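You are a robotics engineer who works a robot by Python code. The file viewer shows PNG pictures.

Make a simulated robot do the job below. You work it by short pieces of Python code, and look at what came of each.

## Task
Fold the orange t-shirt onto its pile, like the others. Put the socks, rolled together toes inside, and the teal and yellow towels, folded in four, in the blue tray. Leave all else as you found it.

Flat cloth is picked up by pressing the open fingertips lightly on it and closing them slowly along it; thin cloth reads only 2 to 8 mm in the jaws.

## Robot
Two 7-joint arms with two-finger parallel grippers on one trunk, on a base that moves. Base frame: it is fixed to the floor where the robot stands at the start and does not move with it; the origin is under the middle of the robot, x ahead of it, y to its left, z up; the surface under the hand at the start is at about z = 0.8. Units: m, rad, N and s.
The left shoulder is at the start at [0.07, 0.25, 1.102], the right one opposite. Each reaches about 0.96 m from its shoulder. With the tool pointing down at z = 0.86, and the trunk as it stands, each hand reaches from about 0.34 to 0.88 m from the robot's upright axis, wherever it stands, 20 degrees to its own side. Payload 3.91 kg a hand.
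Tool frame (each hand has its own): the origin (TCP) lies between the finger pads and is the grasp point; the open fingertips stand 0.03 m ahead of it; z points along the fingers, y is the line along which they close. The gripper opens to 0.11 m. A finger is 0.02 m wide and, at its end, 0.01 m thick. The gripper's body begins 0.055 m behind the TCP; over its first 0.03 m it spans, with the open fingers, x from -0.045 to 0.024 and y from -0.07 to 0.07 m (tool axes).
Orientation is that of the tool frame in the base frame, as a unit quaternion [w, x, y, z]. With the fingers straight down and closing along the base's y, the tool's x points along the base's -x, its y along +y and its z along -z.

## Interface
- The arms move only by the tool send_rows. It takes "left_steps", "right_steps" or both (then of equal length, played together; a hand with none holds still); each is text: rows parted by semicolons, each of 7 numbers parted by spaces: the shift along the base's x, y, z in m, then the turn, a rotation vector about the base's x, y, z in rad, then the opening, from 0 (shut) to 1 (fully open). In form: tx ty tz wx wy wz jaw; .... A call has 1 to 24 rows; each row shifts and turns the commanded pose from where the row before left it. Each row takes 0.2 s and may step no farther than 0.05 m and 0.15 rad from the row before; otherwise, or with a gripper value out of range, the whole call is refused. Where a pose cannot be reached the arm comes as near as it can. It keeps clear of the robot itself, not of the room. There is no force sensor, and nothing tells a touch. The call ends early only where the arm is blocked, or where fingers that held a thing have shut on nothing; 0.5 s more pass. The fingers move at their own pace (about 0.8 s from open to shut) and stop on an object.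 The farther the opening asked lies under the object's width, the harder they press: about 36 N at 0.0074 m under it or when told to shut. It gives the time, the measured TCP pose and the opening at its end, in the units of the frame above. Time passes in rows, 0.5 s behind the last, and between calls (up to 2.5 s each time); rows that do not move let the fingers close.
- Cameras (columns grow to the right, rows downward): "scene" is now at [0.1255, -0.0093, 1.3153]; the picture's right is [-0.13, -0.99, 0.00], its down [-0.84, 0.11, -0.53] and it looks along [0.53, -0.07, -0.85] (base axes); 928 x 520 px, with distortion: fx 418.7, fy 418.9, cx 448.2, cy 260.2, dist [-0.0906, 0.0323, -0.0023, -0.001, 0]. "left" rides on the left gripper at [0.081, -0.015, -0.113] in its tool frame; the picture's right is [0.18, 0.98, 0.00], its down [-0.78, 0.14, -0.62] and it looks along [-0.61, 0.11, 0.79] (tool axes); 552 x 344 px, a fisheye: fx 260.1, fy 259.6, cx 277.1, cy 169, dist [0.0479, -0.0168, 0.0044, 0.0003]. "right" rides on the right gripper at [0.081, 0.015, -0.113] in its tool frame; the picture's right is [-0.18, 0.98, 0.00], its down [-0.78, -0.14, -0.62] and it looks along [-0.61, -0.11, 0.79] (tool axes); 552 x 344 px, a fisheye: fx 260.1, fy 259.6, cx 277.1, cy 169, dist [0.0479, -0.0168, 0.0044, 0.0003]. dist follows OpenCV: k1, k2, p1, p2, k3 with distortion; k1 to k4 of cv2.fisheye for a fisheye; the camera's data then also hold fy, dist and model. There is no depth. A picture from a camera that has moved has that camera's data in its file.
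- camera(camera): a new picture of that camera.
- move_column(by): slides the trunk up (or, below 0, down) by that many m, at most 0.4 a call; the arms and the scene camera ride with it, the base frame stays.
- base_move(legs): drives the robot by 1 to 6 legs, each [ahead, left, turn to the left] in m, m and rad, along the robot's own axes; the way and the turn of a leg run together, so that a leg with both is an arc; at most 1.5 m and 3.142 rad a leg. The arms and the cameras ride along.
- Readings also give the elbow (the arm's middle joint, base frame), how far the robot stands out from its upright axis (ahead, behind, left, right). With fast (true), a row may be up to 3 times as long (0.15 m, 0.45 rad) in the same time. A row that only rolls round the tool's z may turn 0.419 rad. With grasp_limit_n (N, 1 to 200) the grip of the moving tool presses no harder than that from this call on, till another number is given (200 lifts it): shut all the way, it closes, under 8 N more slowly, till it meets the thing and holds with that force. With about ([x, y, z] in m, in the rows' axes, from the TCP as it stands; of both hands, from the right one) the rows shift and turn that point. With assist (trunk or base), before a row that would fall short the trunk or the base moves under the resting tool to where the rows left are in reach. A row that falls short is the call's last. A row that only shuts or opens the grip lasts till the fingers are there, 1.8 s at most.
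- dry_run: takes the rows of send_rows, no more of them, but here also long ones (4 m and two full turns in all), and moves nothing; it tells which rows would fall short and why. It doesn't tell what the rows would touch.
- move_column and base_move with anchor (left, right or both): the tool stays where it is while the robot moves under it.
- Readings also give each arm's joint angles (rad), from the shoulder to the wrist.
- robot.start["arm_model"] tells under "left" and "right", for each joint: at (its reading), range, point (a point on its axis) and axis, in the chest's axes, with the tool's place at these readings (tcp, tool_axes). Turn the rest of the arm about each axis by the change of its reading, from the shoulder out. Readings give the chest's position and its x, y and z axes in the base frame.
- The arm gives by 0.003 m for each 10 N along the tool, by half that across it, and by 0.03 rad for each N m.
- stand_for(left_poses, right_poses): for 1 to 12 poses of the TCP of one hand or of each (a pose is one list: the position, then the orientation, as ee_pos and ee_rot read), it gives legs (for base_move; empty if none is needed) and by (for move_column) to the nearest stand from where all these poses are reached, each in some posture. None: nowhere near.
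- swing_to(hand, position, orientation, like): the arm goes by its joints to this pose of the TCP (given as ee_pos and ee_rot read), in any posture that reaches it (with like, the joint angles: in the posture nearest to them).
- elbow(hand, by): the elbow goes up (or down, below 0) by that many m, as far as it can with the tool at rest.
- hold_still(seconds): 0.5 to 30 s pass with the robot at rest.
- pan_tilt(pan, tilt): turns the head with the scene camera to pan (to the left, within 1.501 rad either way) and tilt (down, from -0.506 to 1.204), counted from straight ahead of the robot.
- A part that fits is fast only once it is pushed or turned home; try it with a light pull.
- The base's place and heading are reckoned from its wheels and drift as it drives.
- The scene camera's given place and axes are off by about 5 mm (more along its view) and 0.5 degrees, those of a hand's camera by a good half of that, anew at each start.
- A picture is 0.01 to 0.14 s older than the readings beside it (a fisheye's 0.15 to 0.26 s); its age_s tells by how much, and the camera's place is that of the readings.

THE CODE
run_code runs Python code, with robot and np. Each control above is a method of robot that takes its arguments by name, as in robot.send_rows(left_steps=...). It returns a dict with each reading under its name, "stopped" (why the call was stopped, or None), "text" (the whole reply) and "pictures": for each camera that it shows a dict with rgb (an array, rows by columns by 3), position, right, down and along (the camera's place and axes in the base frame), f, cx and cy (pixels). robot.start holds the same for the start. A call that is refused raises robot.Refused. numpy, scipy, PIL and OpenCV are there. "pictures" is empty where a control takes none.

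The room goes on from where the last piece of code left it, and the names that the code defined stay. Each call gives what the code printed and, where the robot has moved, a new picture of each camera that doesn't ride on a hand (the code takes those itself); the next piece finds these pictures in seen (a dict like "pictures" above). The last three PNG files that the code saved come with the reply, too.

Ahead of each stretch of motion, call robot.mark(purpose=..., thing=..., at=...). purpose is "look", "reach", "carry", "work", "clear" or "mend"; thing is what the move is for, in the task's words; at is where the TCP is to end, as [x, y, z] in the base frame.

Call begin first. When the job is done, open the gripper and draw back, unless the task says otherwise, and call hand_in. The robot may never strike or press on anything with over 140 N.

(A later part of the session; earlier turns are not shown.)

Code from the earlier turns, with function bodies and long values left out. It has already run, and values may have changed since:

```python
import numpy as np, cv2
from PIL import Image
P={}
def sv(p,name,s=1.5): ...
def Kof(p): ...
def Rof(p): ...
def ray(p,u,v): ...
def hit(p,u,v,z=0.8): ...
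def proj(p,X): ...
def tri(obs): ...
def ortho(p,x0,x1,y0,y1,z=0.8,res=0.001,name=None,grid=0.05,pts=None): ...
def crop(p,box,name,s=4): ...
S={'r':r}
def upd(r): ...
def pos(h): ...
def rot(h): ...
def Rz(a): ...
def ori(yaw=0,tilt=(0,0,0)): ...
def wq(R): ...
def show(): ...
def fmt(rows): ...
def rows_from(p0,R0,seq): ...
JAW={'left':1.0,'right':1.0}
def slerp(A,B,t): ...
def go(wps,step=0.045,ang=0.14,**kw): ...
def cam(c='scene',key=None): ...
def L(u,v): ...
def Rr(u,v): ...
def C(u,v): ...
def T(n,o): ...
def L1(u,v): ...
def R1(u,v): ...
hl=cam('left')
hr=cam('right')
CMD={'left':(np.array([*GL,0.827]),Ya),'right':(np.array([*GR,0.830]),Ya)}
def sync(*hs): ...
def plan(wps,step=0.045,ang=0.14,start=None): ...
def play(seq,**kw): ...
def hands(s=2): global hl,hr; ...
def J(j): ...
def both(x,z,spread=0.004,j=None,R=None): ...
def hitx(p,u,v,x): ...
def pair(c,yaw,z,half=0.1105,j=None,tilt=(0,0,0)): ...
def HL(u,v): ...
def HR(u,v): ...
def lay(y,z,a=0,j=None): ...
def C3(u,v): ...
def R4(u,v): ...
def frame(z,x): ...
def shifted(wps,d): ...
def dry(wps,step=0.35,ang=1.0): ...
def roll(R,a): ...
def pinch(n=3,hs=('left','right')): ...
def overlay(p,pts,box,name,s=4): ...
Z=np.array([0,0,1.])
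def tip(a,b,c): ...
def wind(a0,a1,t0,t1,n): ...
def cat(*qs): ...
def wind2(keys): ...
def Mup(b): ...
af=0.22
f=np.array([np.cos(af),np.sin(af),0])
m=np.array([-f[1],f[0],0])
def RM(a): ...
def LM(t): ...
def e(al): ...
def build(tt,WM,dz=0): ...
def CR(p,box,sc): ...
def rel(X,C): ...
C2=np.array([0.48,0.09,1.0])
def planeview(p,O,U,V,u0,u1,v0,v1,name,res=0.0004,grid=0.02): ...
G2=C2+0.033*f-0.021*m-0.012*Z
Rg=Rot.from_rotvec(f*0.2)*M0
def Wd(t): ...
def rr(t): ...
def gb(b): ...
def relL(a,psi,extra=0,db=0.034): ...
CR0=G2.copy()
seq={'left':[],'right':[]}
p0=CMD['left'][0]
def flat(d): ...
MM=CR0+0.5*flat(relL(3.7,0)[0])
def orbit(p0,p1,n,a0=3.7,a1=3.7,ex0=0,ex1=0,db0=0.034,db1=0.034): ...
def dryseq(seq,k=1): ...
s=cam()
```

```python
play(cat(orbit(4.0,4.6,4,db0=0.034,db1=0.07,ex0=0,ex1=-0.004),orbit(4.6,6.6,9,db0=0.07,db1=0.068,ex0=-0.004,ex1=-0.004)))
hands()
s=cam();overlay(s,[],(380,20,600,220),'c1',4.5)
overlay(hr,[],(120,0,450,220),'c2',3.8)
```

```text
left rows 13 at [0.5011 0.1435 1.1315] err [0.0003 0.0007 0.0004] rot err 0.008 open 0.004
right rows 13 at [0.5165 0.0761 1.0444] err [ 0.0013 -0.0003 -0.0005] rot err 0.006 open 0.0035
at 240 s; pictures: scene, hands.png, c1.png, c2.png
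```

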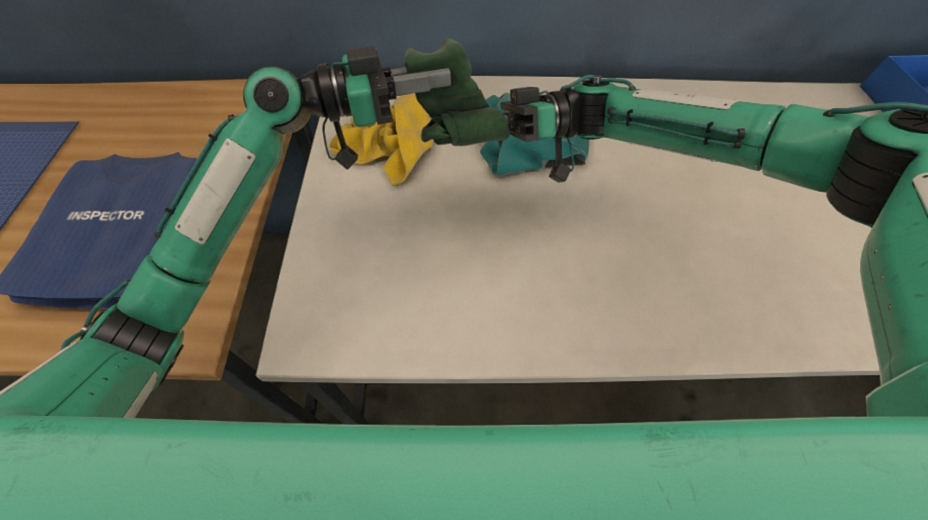

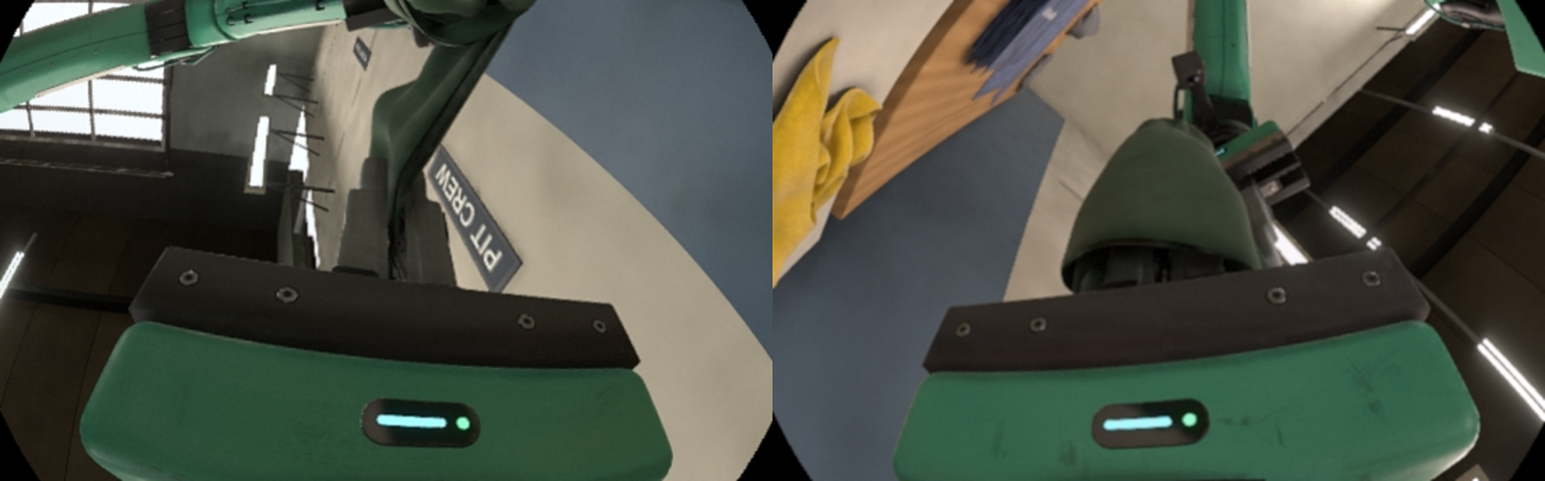

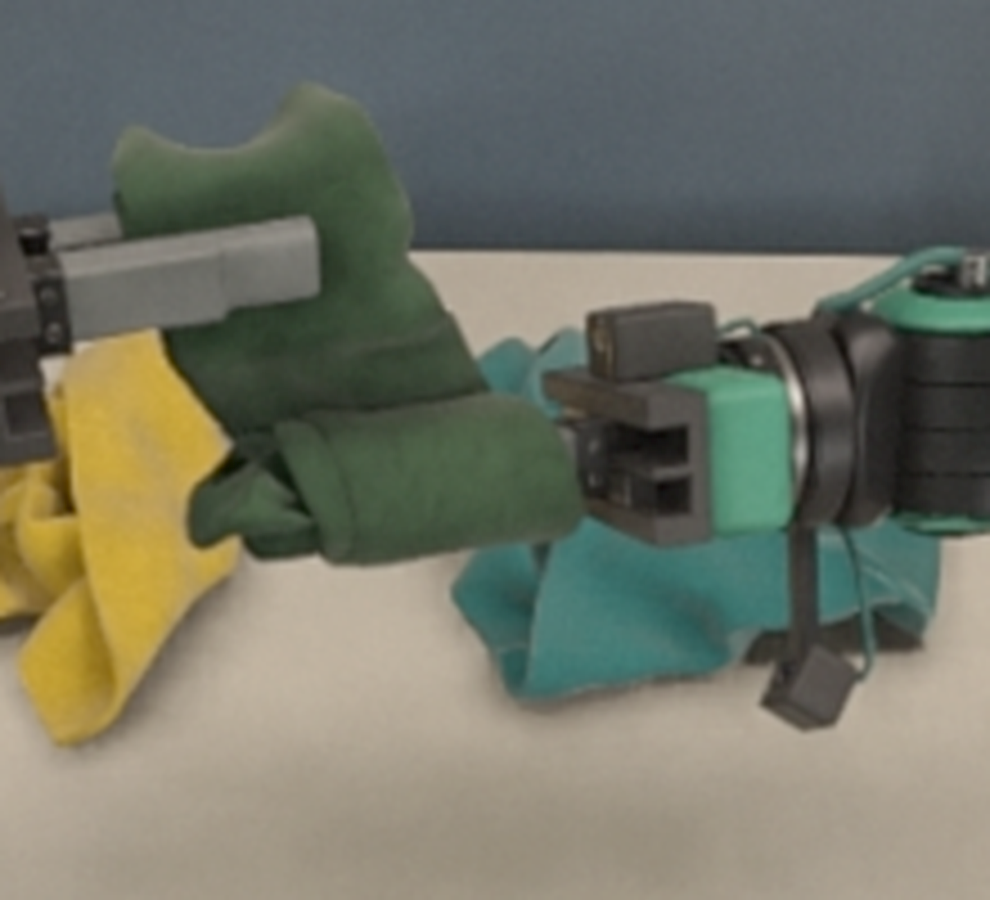

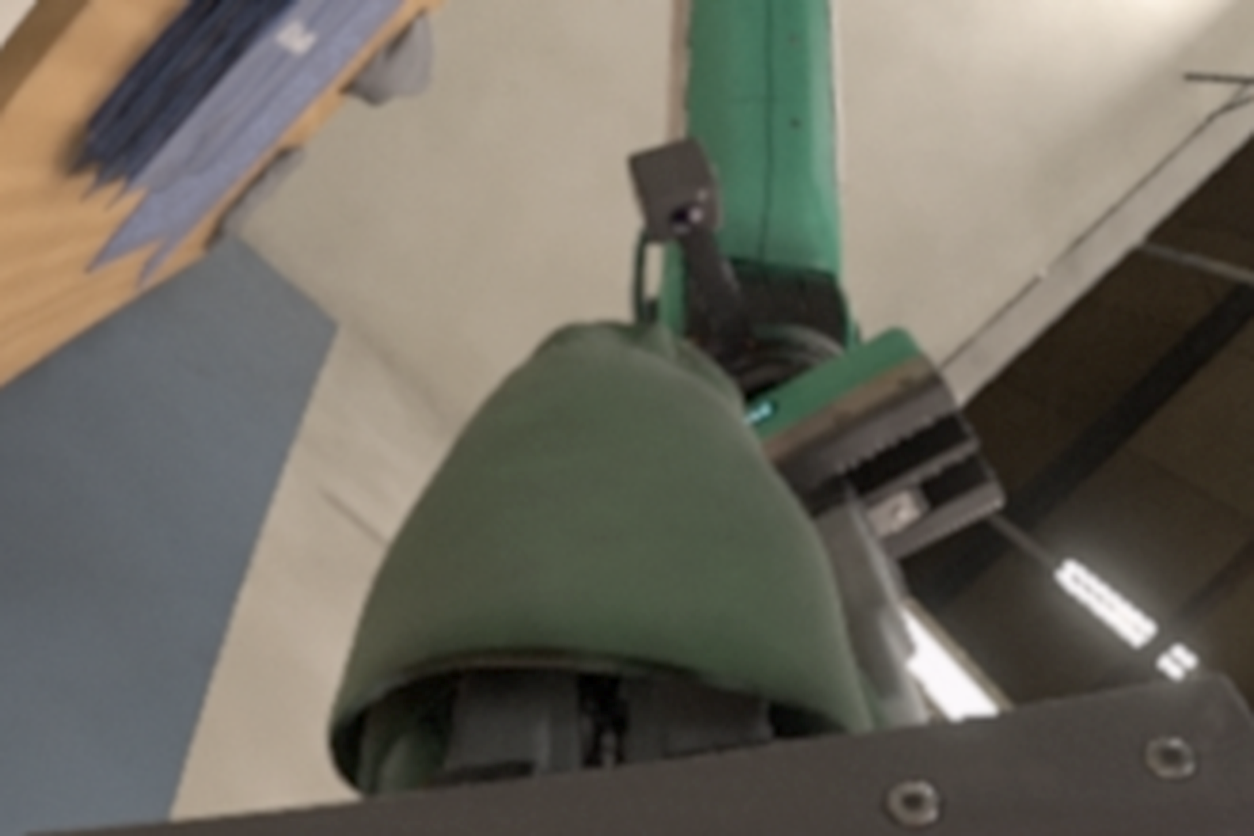

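```python
play(orbit(6.6,8.5,9,db0=0.068,db1=0.062,ex0=-0.004,ex1=-0.002))
show();hands()
s=cam();overlay(s,[],(380,20,600,220),'c1',4.5)
overlay(hl,[],(120,0,450,220),'c2',3.8)
```

```text
left rows 9 at [0.4813 0.1331 1.0946] err [0.0007 0.001  0.0007] rot err 0.005 open 0.004
right rows 9 at [0.5382 0.0802 1.0815] err [ 0.0015 -0.001  -0.0006] rot err 0.007 open 0.0035
left [0.4813 0.1331 1.0946] z [ 0.217 -0.976  0.005] y [0.561 0.129 0.818] open 0.004 q [0.527, 0.38, -0.494, 1.829, 1.696, -0.838, -1.826] elb [0.1641, 0.508, 0.9299]
right [0.5382 0.0802 1.0815] z [-0.218  0.976 -0.004] y [-0.831 -0.184  0.525] open 0.0035 q [1.463, 0.552, -1.822, 1.283, 0.169, 1.082, 1.758] elb [0.301, -0.325, 1.202]
base [-0.1127, 0.1202, -0.008] chest [-0.1084, 0.1212, 1.245] t 242.6 stopped None
at 244 s; pictures: scene, hands.png, c1.png, c2.png
```

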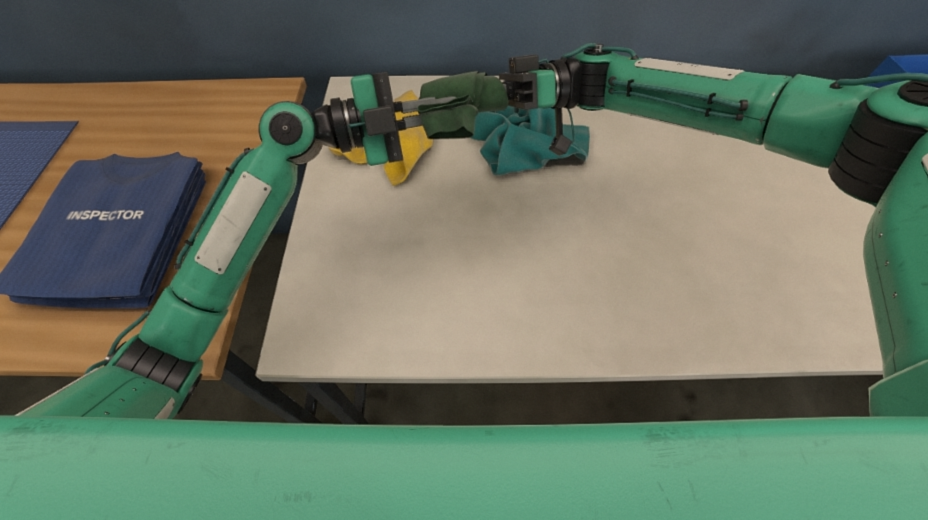

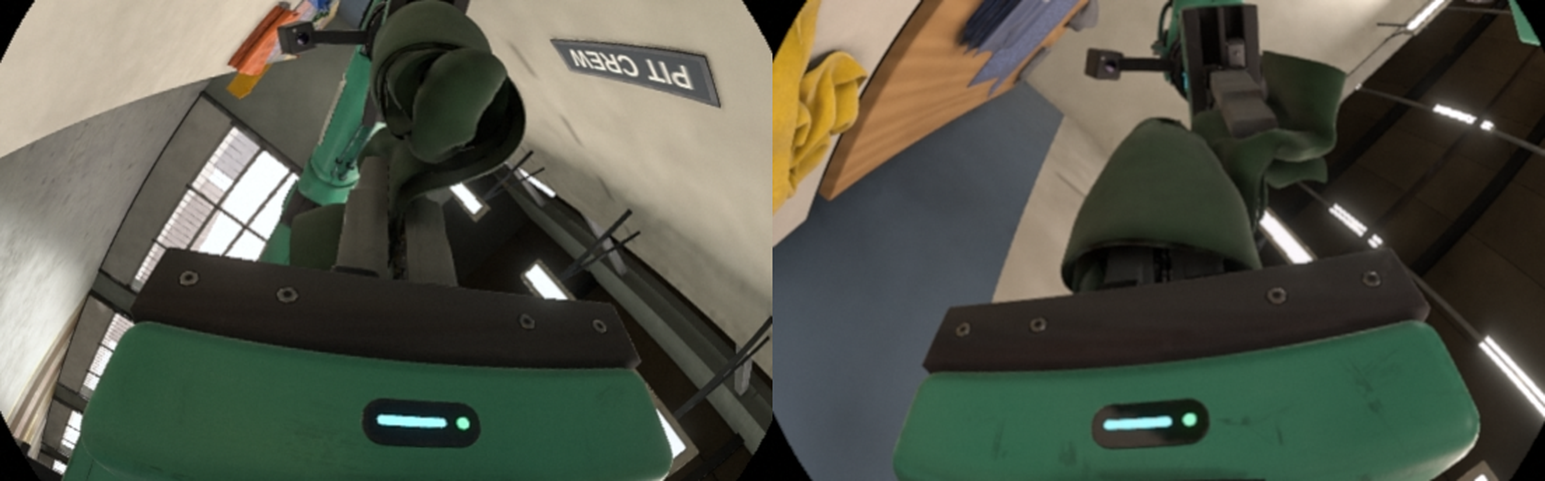

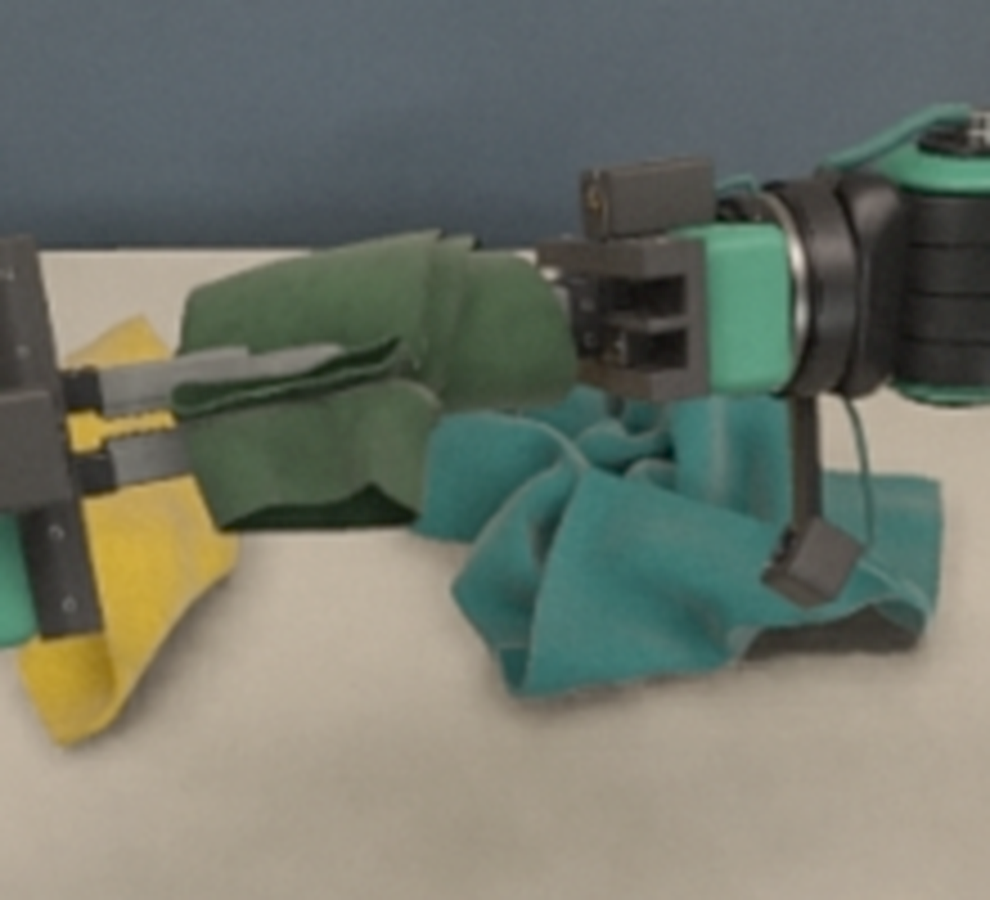

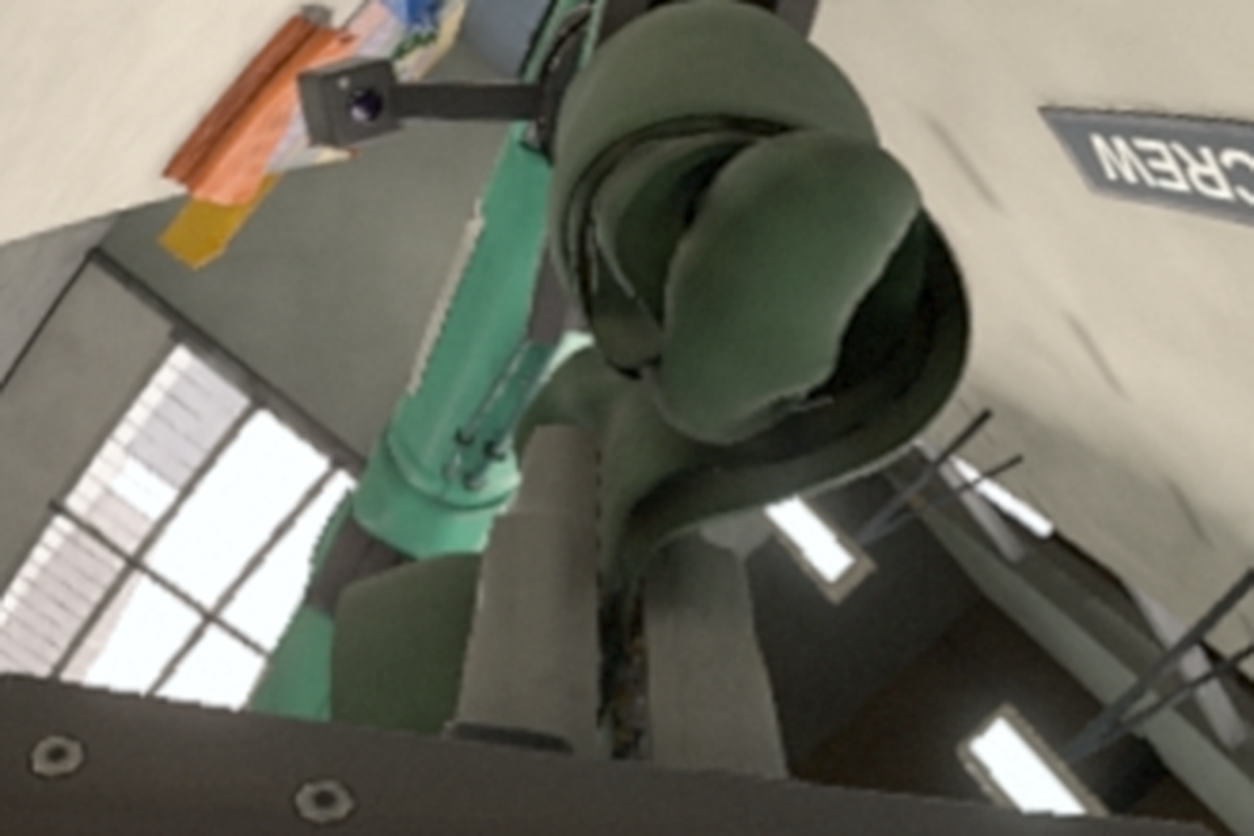

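```python
cr=CMD['right'][0].copy(); cl=CMD['left'][0].copy()
cr2=cr+0.035*Z+0.0*f; cr3=cr+0.055*Z+0.03*f
RD=ori(af-np.pi/2)
CR=np.array([0.50,0.08,1.03])
w=[{'left':(cl-0.005*f,LM(-4.55),0),'right':(cr+0.01*Z,None,None)},
   {'left':(cl-0.005*f,LM(-4.9),0.3),'right':(cr2,None,None)},
   {'left':(cl-0.015*f,None,0.4),'right':(cr3+0.02*Z,None,None),'step':0.025}]
w2=[{'left':(cl+0.09*m-0.01*f+0.03*Z,LM(-4.2),0.7),'right':(cr3,None,None)},
    {'left':(CR+0.11*m+0.11*Z,slerp(LM(-np.pi),RD,0.55),0.8),'right':(CR+0.03*Z,None,None)},
    {'left':(CR+0.055*m+0.085*Z,RD,0.8),'right':(CR,None,None)}]
dry(w+w2)
robot.mark(purpose='clear',thing='socks',at=list(cl))
go(w)
hands()
s=cam();overlay(s,[],(380,0,600,200),'c1',4.5)
```

```text
8 rows: every row is in reach
left rows 9 at [0.4672 0.1294 1.0945] err [0.0012 0.0005 0.0006] rot err 0.006 open 0.0442
right rows 9 at [0.5676 0.0868 1.1562] err [ 0.0016 -0.0009 -0.0009] rot err 0.005 open 0.0035
at 250 s; pictures: scene, hands.png, c1.png
```

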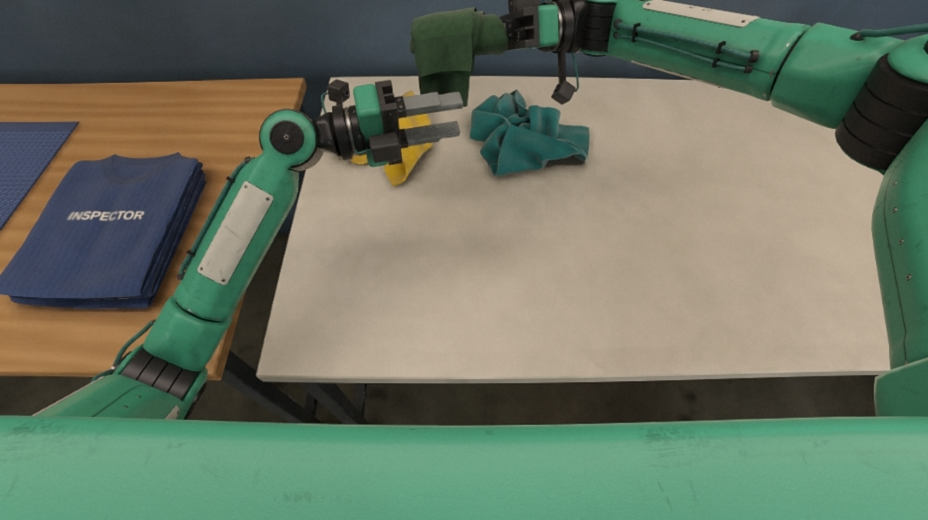

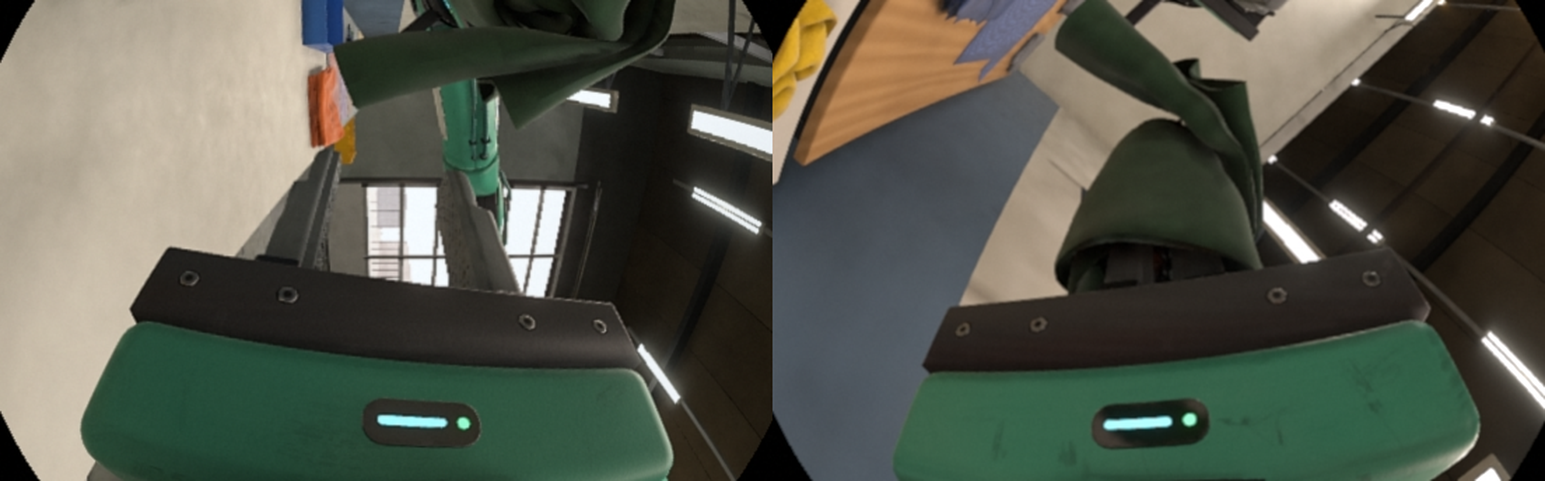

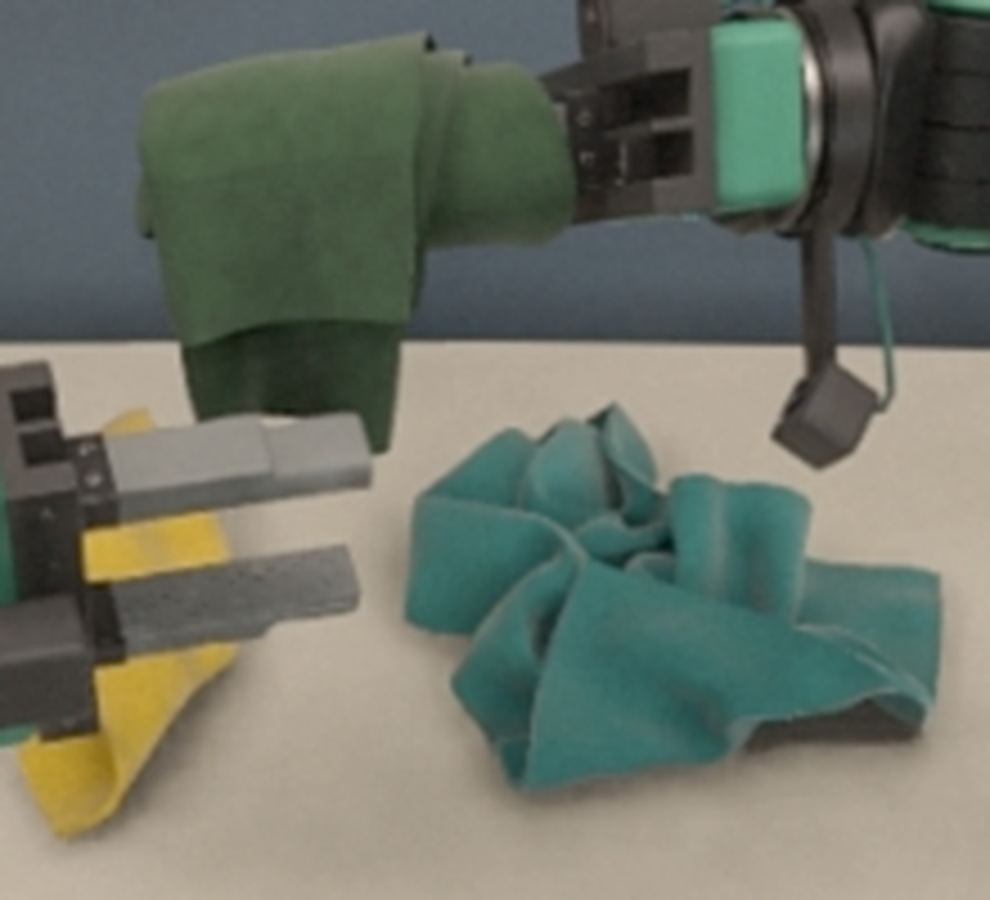

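```python
w2=[{'left':(cl+0.10*m-0.01*f+0.03*Z,LM(-4.2),0.7),'right':(cr3,RM(4.1),None)},
    {'left':(CR+0.12*m+0.11*Z,slerp(LM(-np.pi),RD,0.55),0.8),'right':(CR+0.03*Z,RM(4.65),None)},
    {'left':(CR+0.05*m+0.09*Z,RD,0.85),'right':(CR,None,None)}]
dry(w2)
robot.mark(purpose='reach',thing='socks',at=list(CR+0.045*m))
go(w2)
hands();show()
s=cam();overlay(s,[],(380,60,600,240),'c1',4.5)
overlay(hl,[CR+0.03*m,CR+0.045*m,CR+0.08*m],(140,0,440,230),'c2',4.2)
```

```text
4 rows: every row is in reach
left rows 21 at [0.4909 0.1288 1.1207] err [0.0018 0.     0.0007] rot err 0.005 open 0.0931
right rows 21 at [0.5013 0.0786 1.0295] err [ 0.0013 -0.0014 -0.0005] rot err 0.004 open 0.0035
left [0.4909 0.1288 1.1207] z [-0.003 -0.    -1.   ] y [ 0.975  0.222 -0.003] open 0.0931 q [1.485, 0.283, -1.278, 1.532, 1.473, -1.833, -0.115] elb [0.3481, 0.4609, 1.2192]
right [0.5013 0.0786 1.0295] z [-0.217  0.976 -0.003] y [-0.064 -0.011  0.998] open 0.0035 q [1.501, 0.555, -2.039, 1.374, 0.354, 1.056, 2.484] elb [0.3011, -0.3282, 1.213]
base [-0.1127, 0.1202, -0.008] chest [-0.1075, 0.1206, 1.246] t 257.5 stopped None
at 258 s; pictures: scene, hands.png, c1.png, c2.png
```

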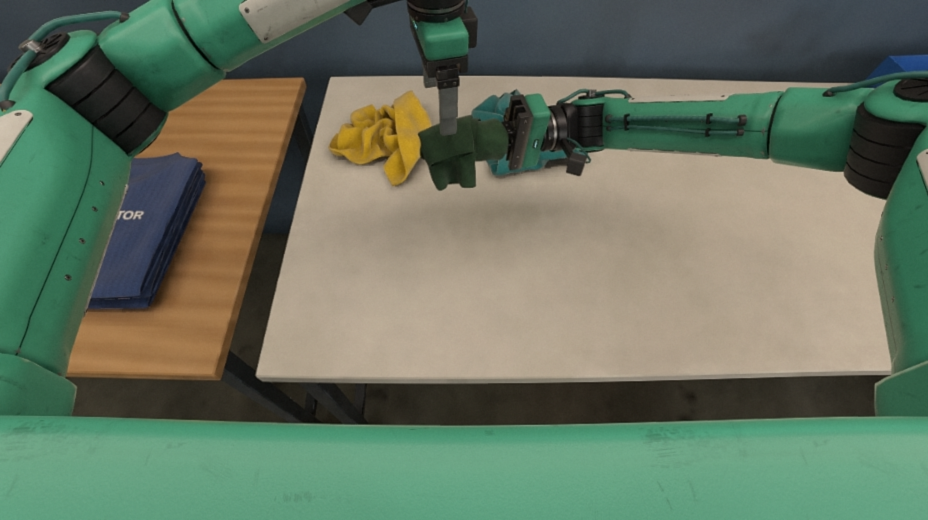

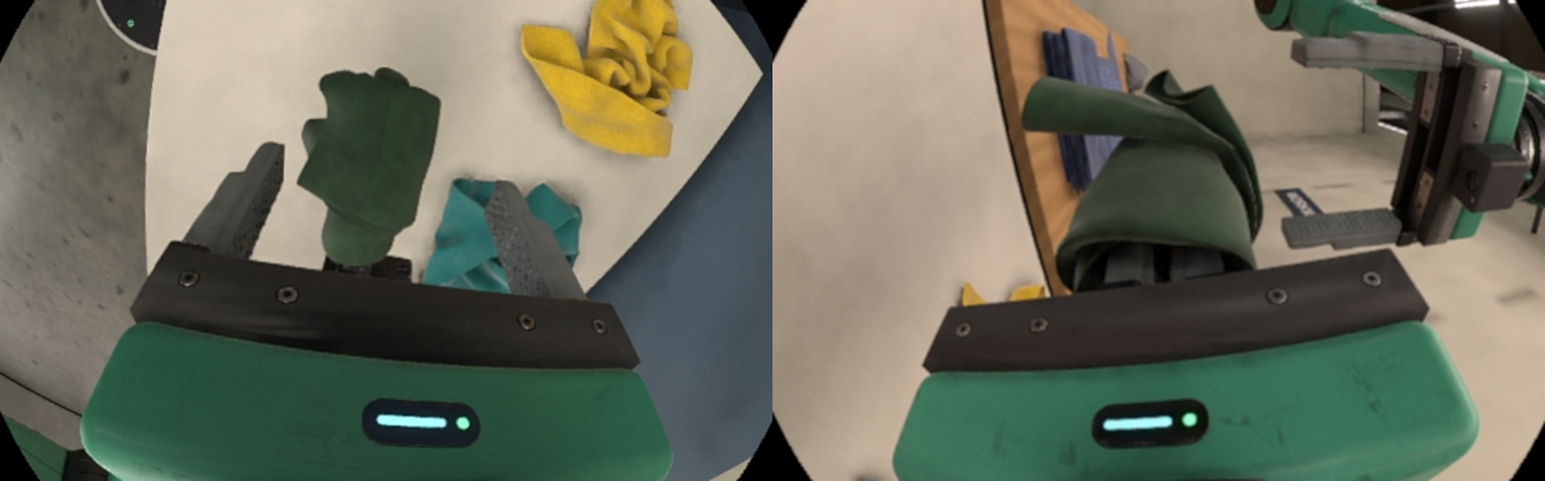

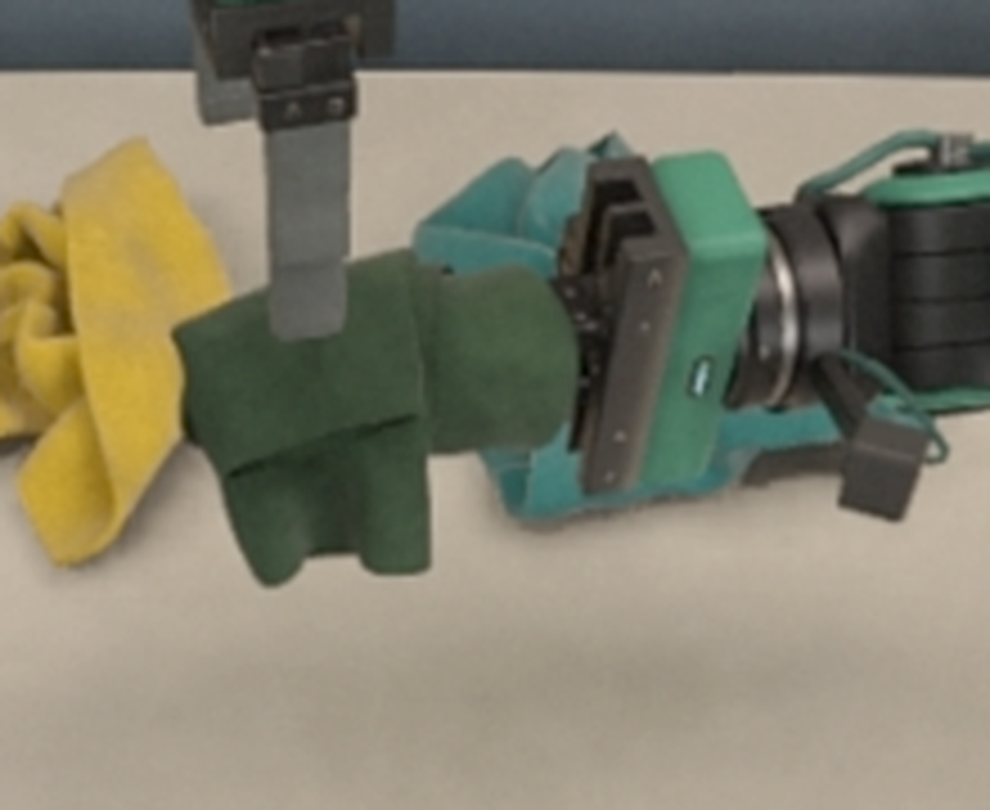

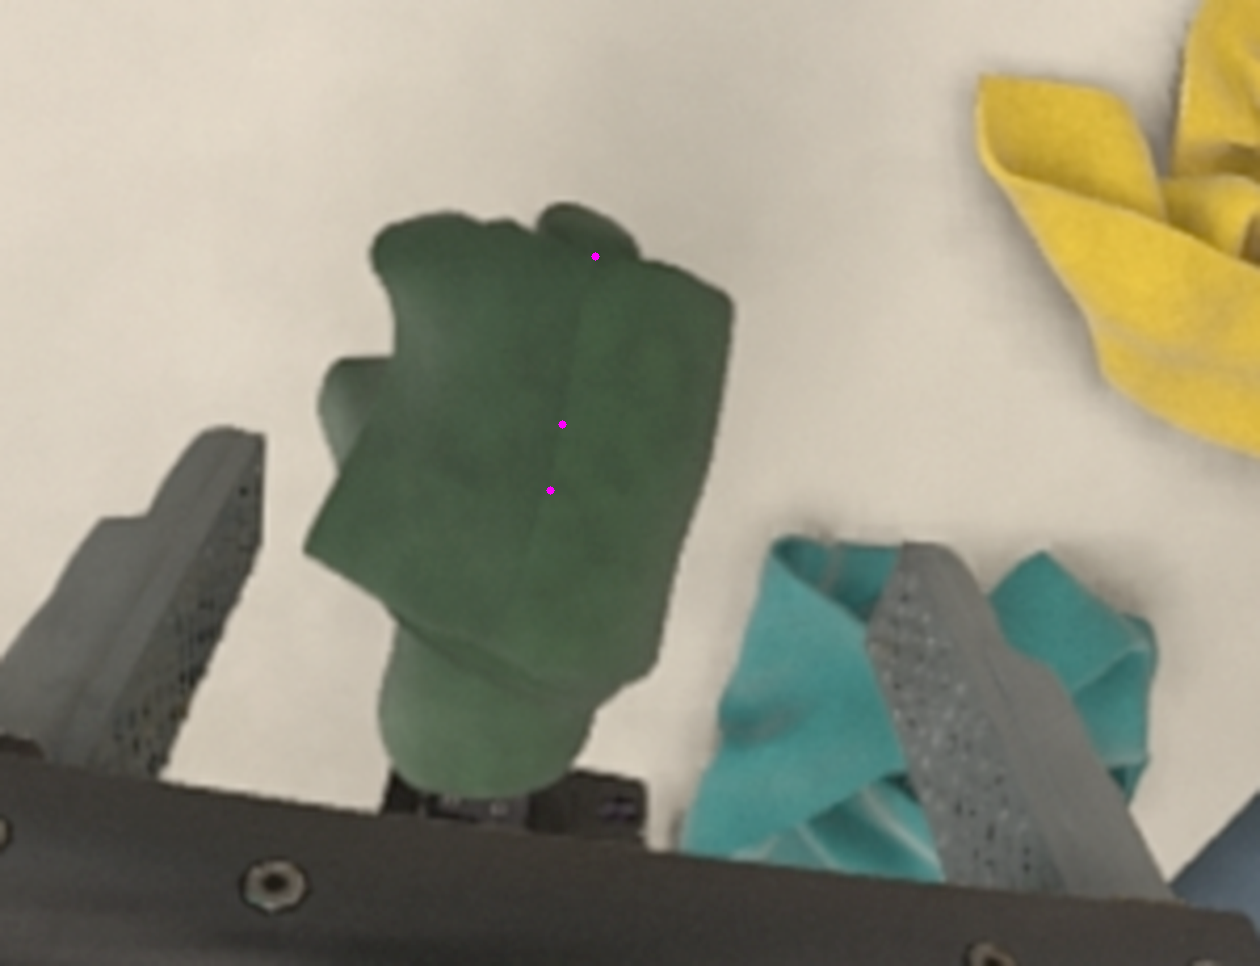

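```python
GP=CR+0.046*m-0.002*Z
go([{'left':(GP-0.004*f+0.0*Z,None,0.85),'step':0.03},{'left':(GP,None,0.5)}])
go([{'right':J(0.16)}])
go([{'left':J(0),'n':2}],grasp_limit_n=25)
print(S['r']['left_opening'])
robot.mark(purpose='clear',thing='socks',at=list(CR-0.12*m))
go([{'right':J(0.115)},{'right':(CR-0.025*m,None,None),'step':0.007}])
print(S['r']['left_opening'])
hands()
s=cam();overlay(s,[],(380,60,600,240),'c1',4.5)
overlay(hl,[],(140,0,440,230),'c2',4.2)
```

```text
left rows 5 at [0.4914 0.1255 1.0293] err [0.0014 0.0006 0.0013] rot err 0.006 open 0.0554
right rows 1 at [0.5016 0.0791 1.0293] err [ 0.0016 -0.0009 -0.0007] rot err 0.004 open 0.0142
left rows 2 at [0.4904 0.1259 1.0292] err [0.0004 0.001  0.0012] rot err 0.003 open 0.0238
0.0238
right rows 5 at [0.5055 0.0578 1.0298] err [ 0.      0.0022 -0.0002] rot err 0.004 open 0.0118
0.0142
at 268 s; pictures: scene, hands.png, c1.png, c2.png
```

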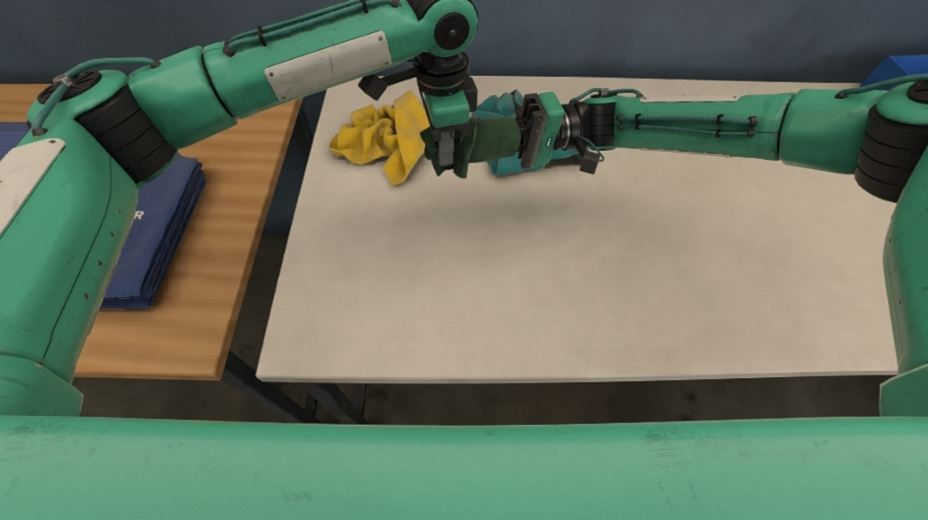

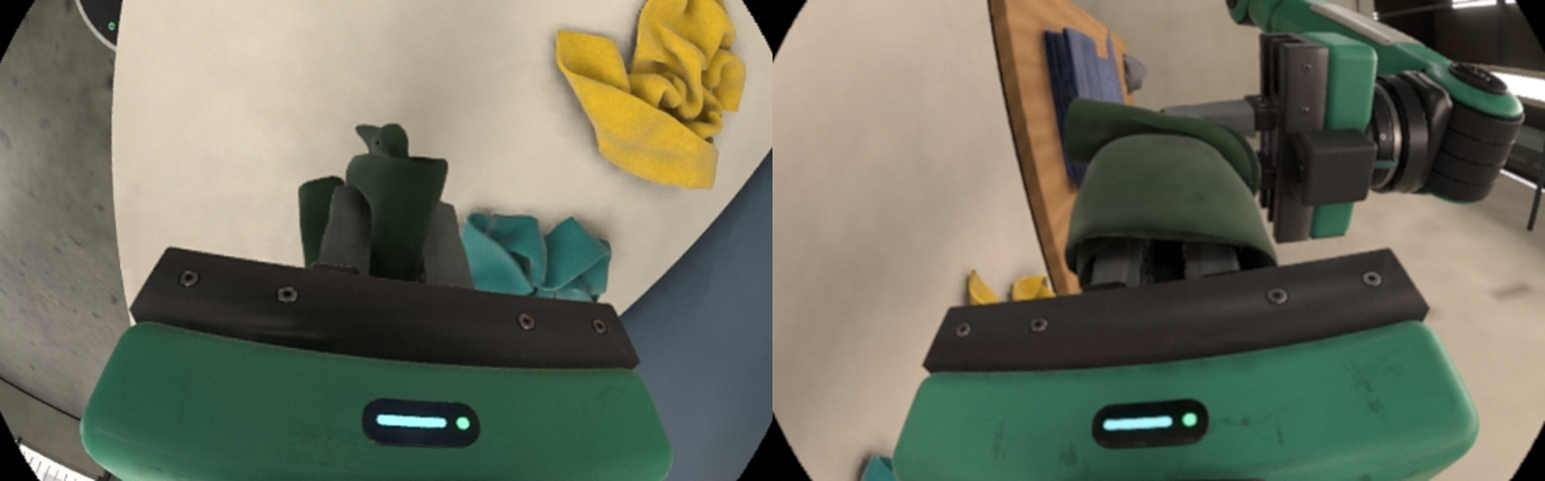

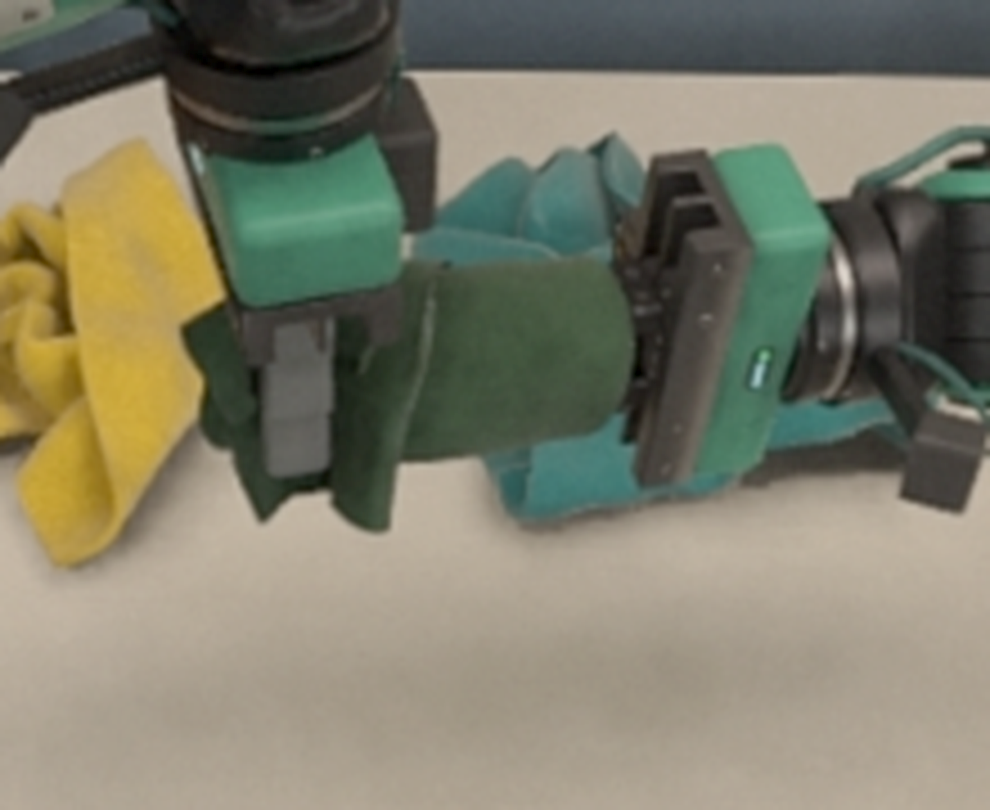

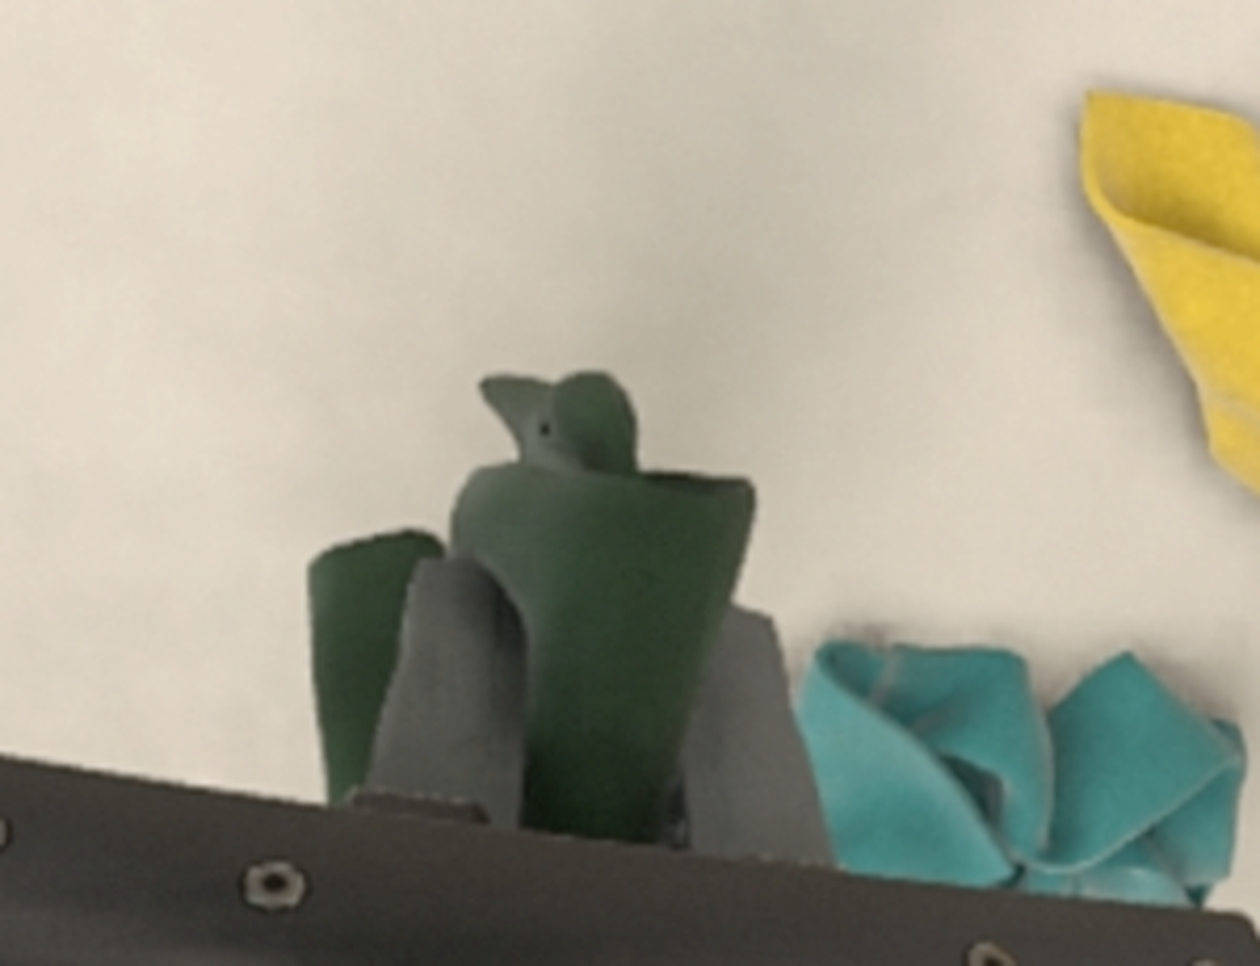

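```python
show()
cam('scene','s_now'); hands()
print(CMD,JAW)
```

```text
left [0.4906 0.123  1.0289] z [ 0.001 -0.008 -1.   ] y [ 0.977  0.214 -0.001] open 0.0142 q [1.403, 0.297, -1.407, 1.541, 1.403, -1.669, -0.126] elb [0.3429, 0.4661, 1.1851]
right [0.5055 0.0578 1.0298] z [-0.218  0.976 -0.   ] y [-0.065 -0.014  0.998] open 0.0118 q [1.501, 0.581, -2.042, 1.356, 0.342, 1.1, 2.491] elb [0.295, -0.3369, 1.2129]
base [-0.1127, 0.1202, -0.008] chest [-0.1075, 0.1205, 1.2461] t 267.4 stopped None
{'left': (array([0.48996144, 0.12489128, 1.028     ]), Rotation.from_matrix(array([[-2.18229623e-01,  9.75897449e-01, -8.66482528e-17],
                            [ 9.75897449e-01,  2.18229623e-01,  6.94120446e-17],
                            [ 8.66482528e-17, -6.94120446e-17, -1.00000000e+00]]))), 'right': (array([0.50545574, 0.05560256, 1.03      ]), Rotation.from_matrix(array([[-9.73998781e-01, -6.08457564e-02, -2.18229623e-01],
                            [-2.17805044e-01, -1.36062928e-02,  9.75897449e-01],
                            [-6.23485146e-02,  9.98054439e-01, -1.01481323e-16]])))} {'left': 0.0, 'right': 0.115}
at 268 s; pictures: hands.png
```

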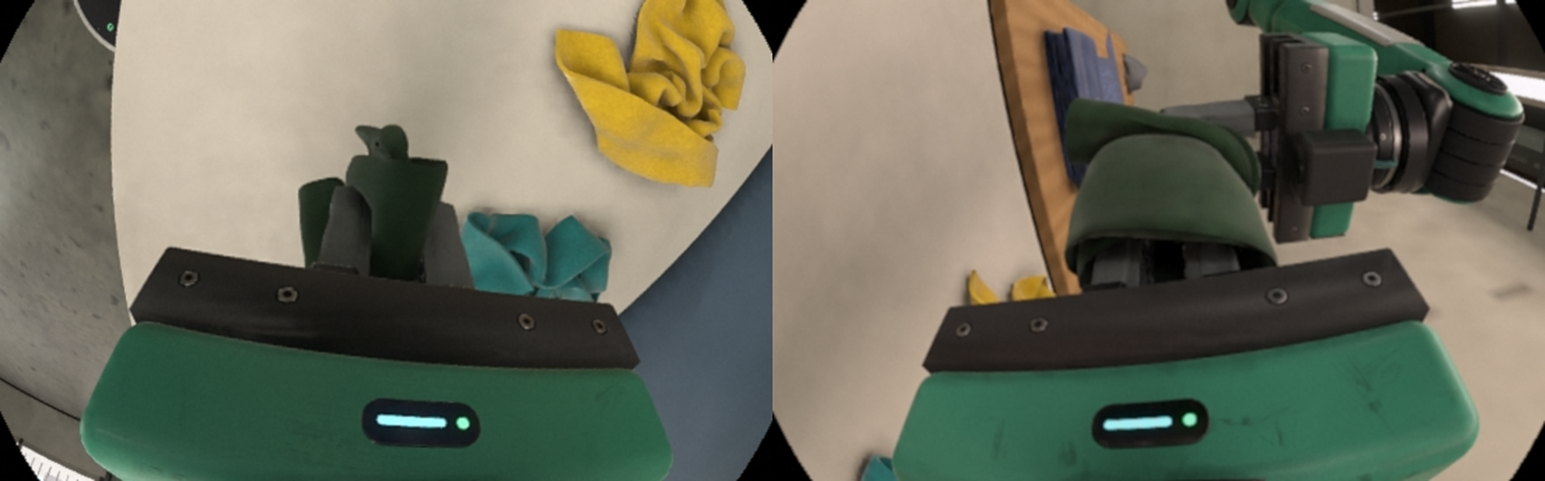

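```python
p=P['s_now']; sv(p,'scene') if False else Image.fromarray(p['rgb']).save('scene.png')
uv=proj(p,np.array([pos('left'),pos('right')])); print(uv)
c=uv.mean(0).astype(int)
crop(p,(c[0]-130,c[1]-90,c[0]+130,c[1]+110),'c1',5)
crop(hr,(150,30,420,230),'c2',5)
```

```text
[[442.6875749  145.76893805]
 [485.90395232 138.27860003]]
at 268 s; pictures: scene.png, c1.png, c2.png
```

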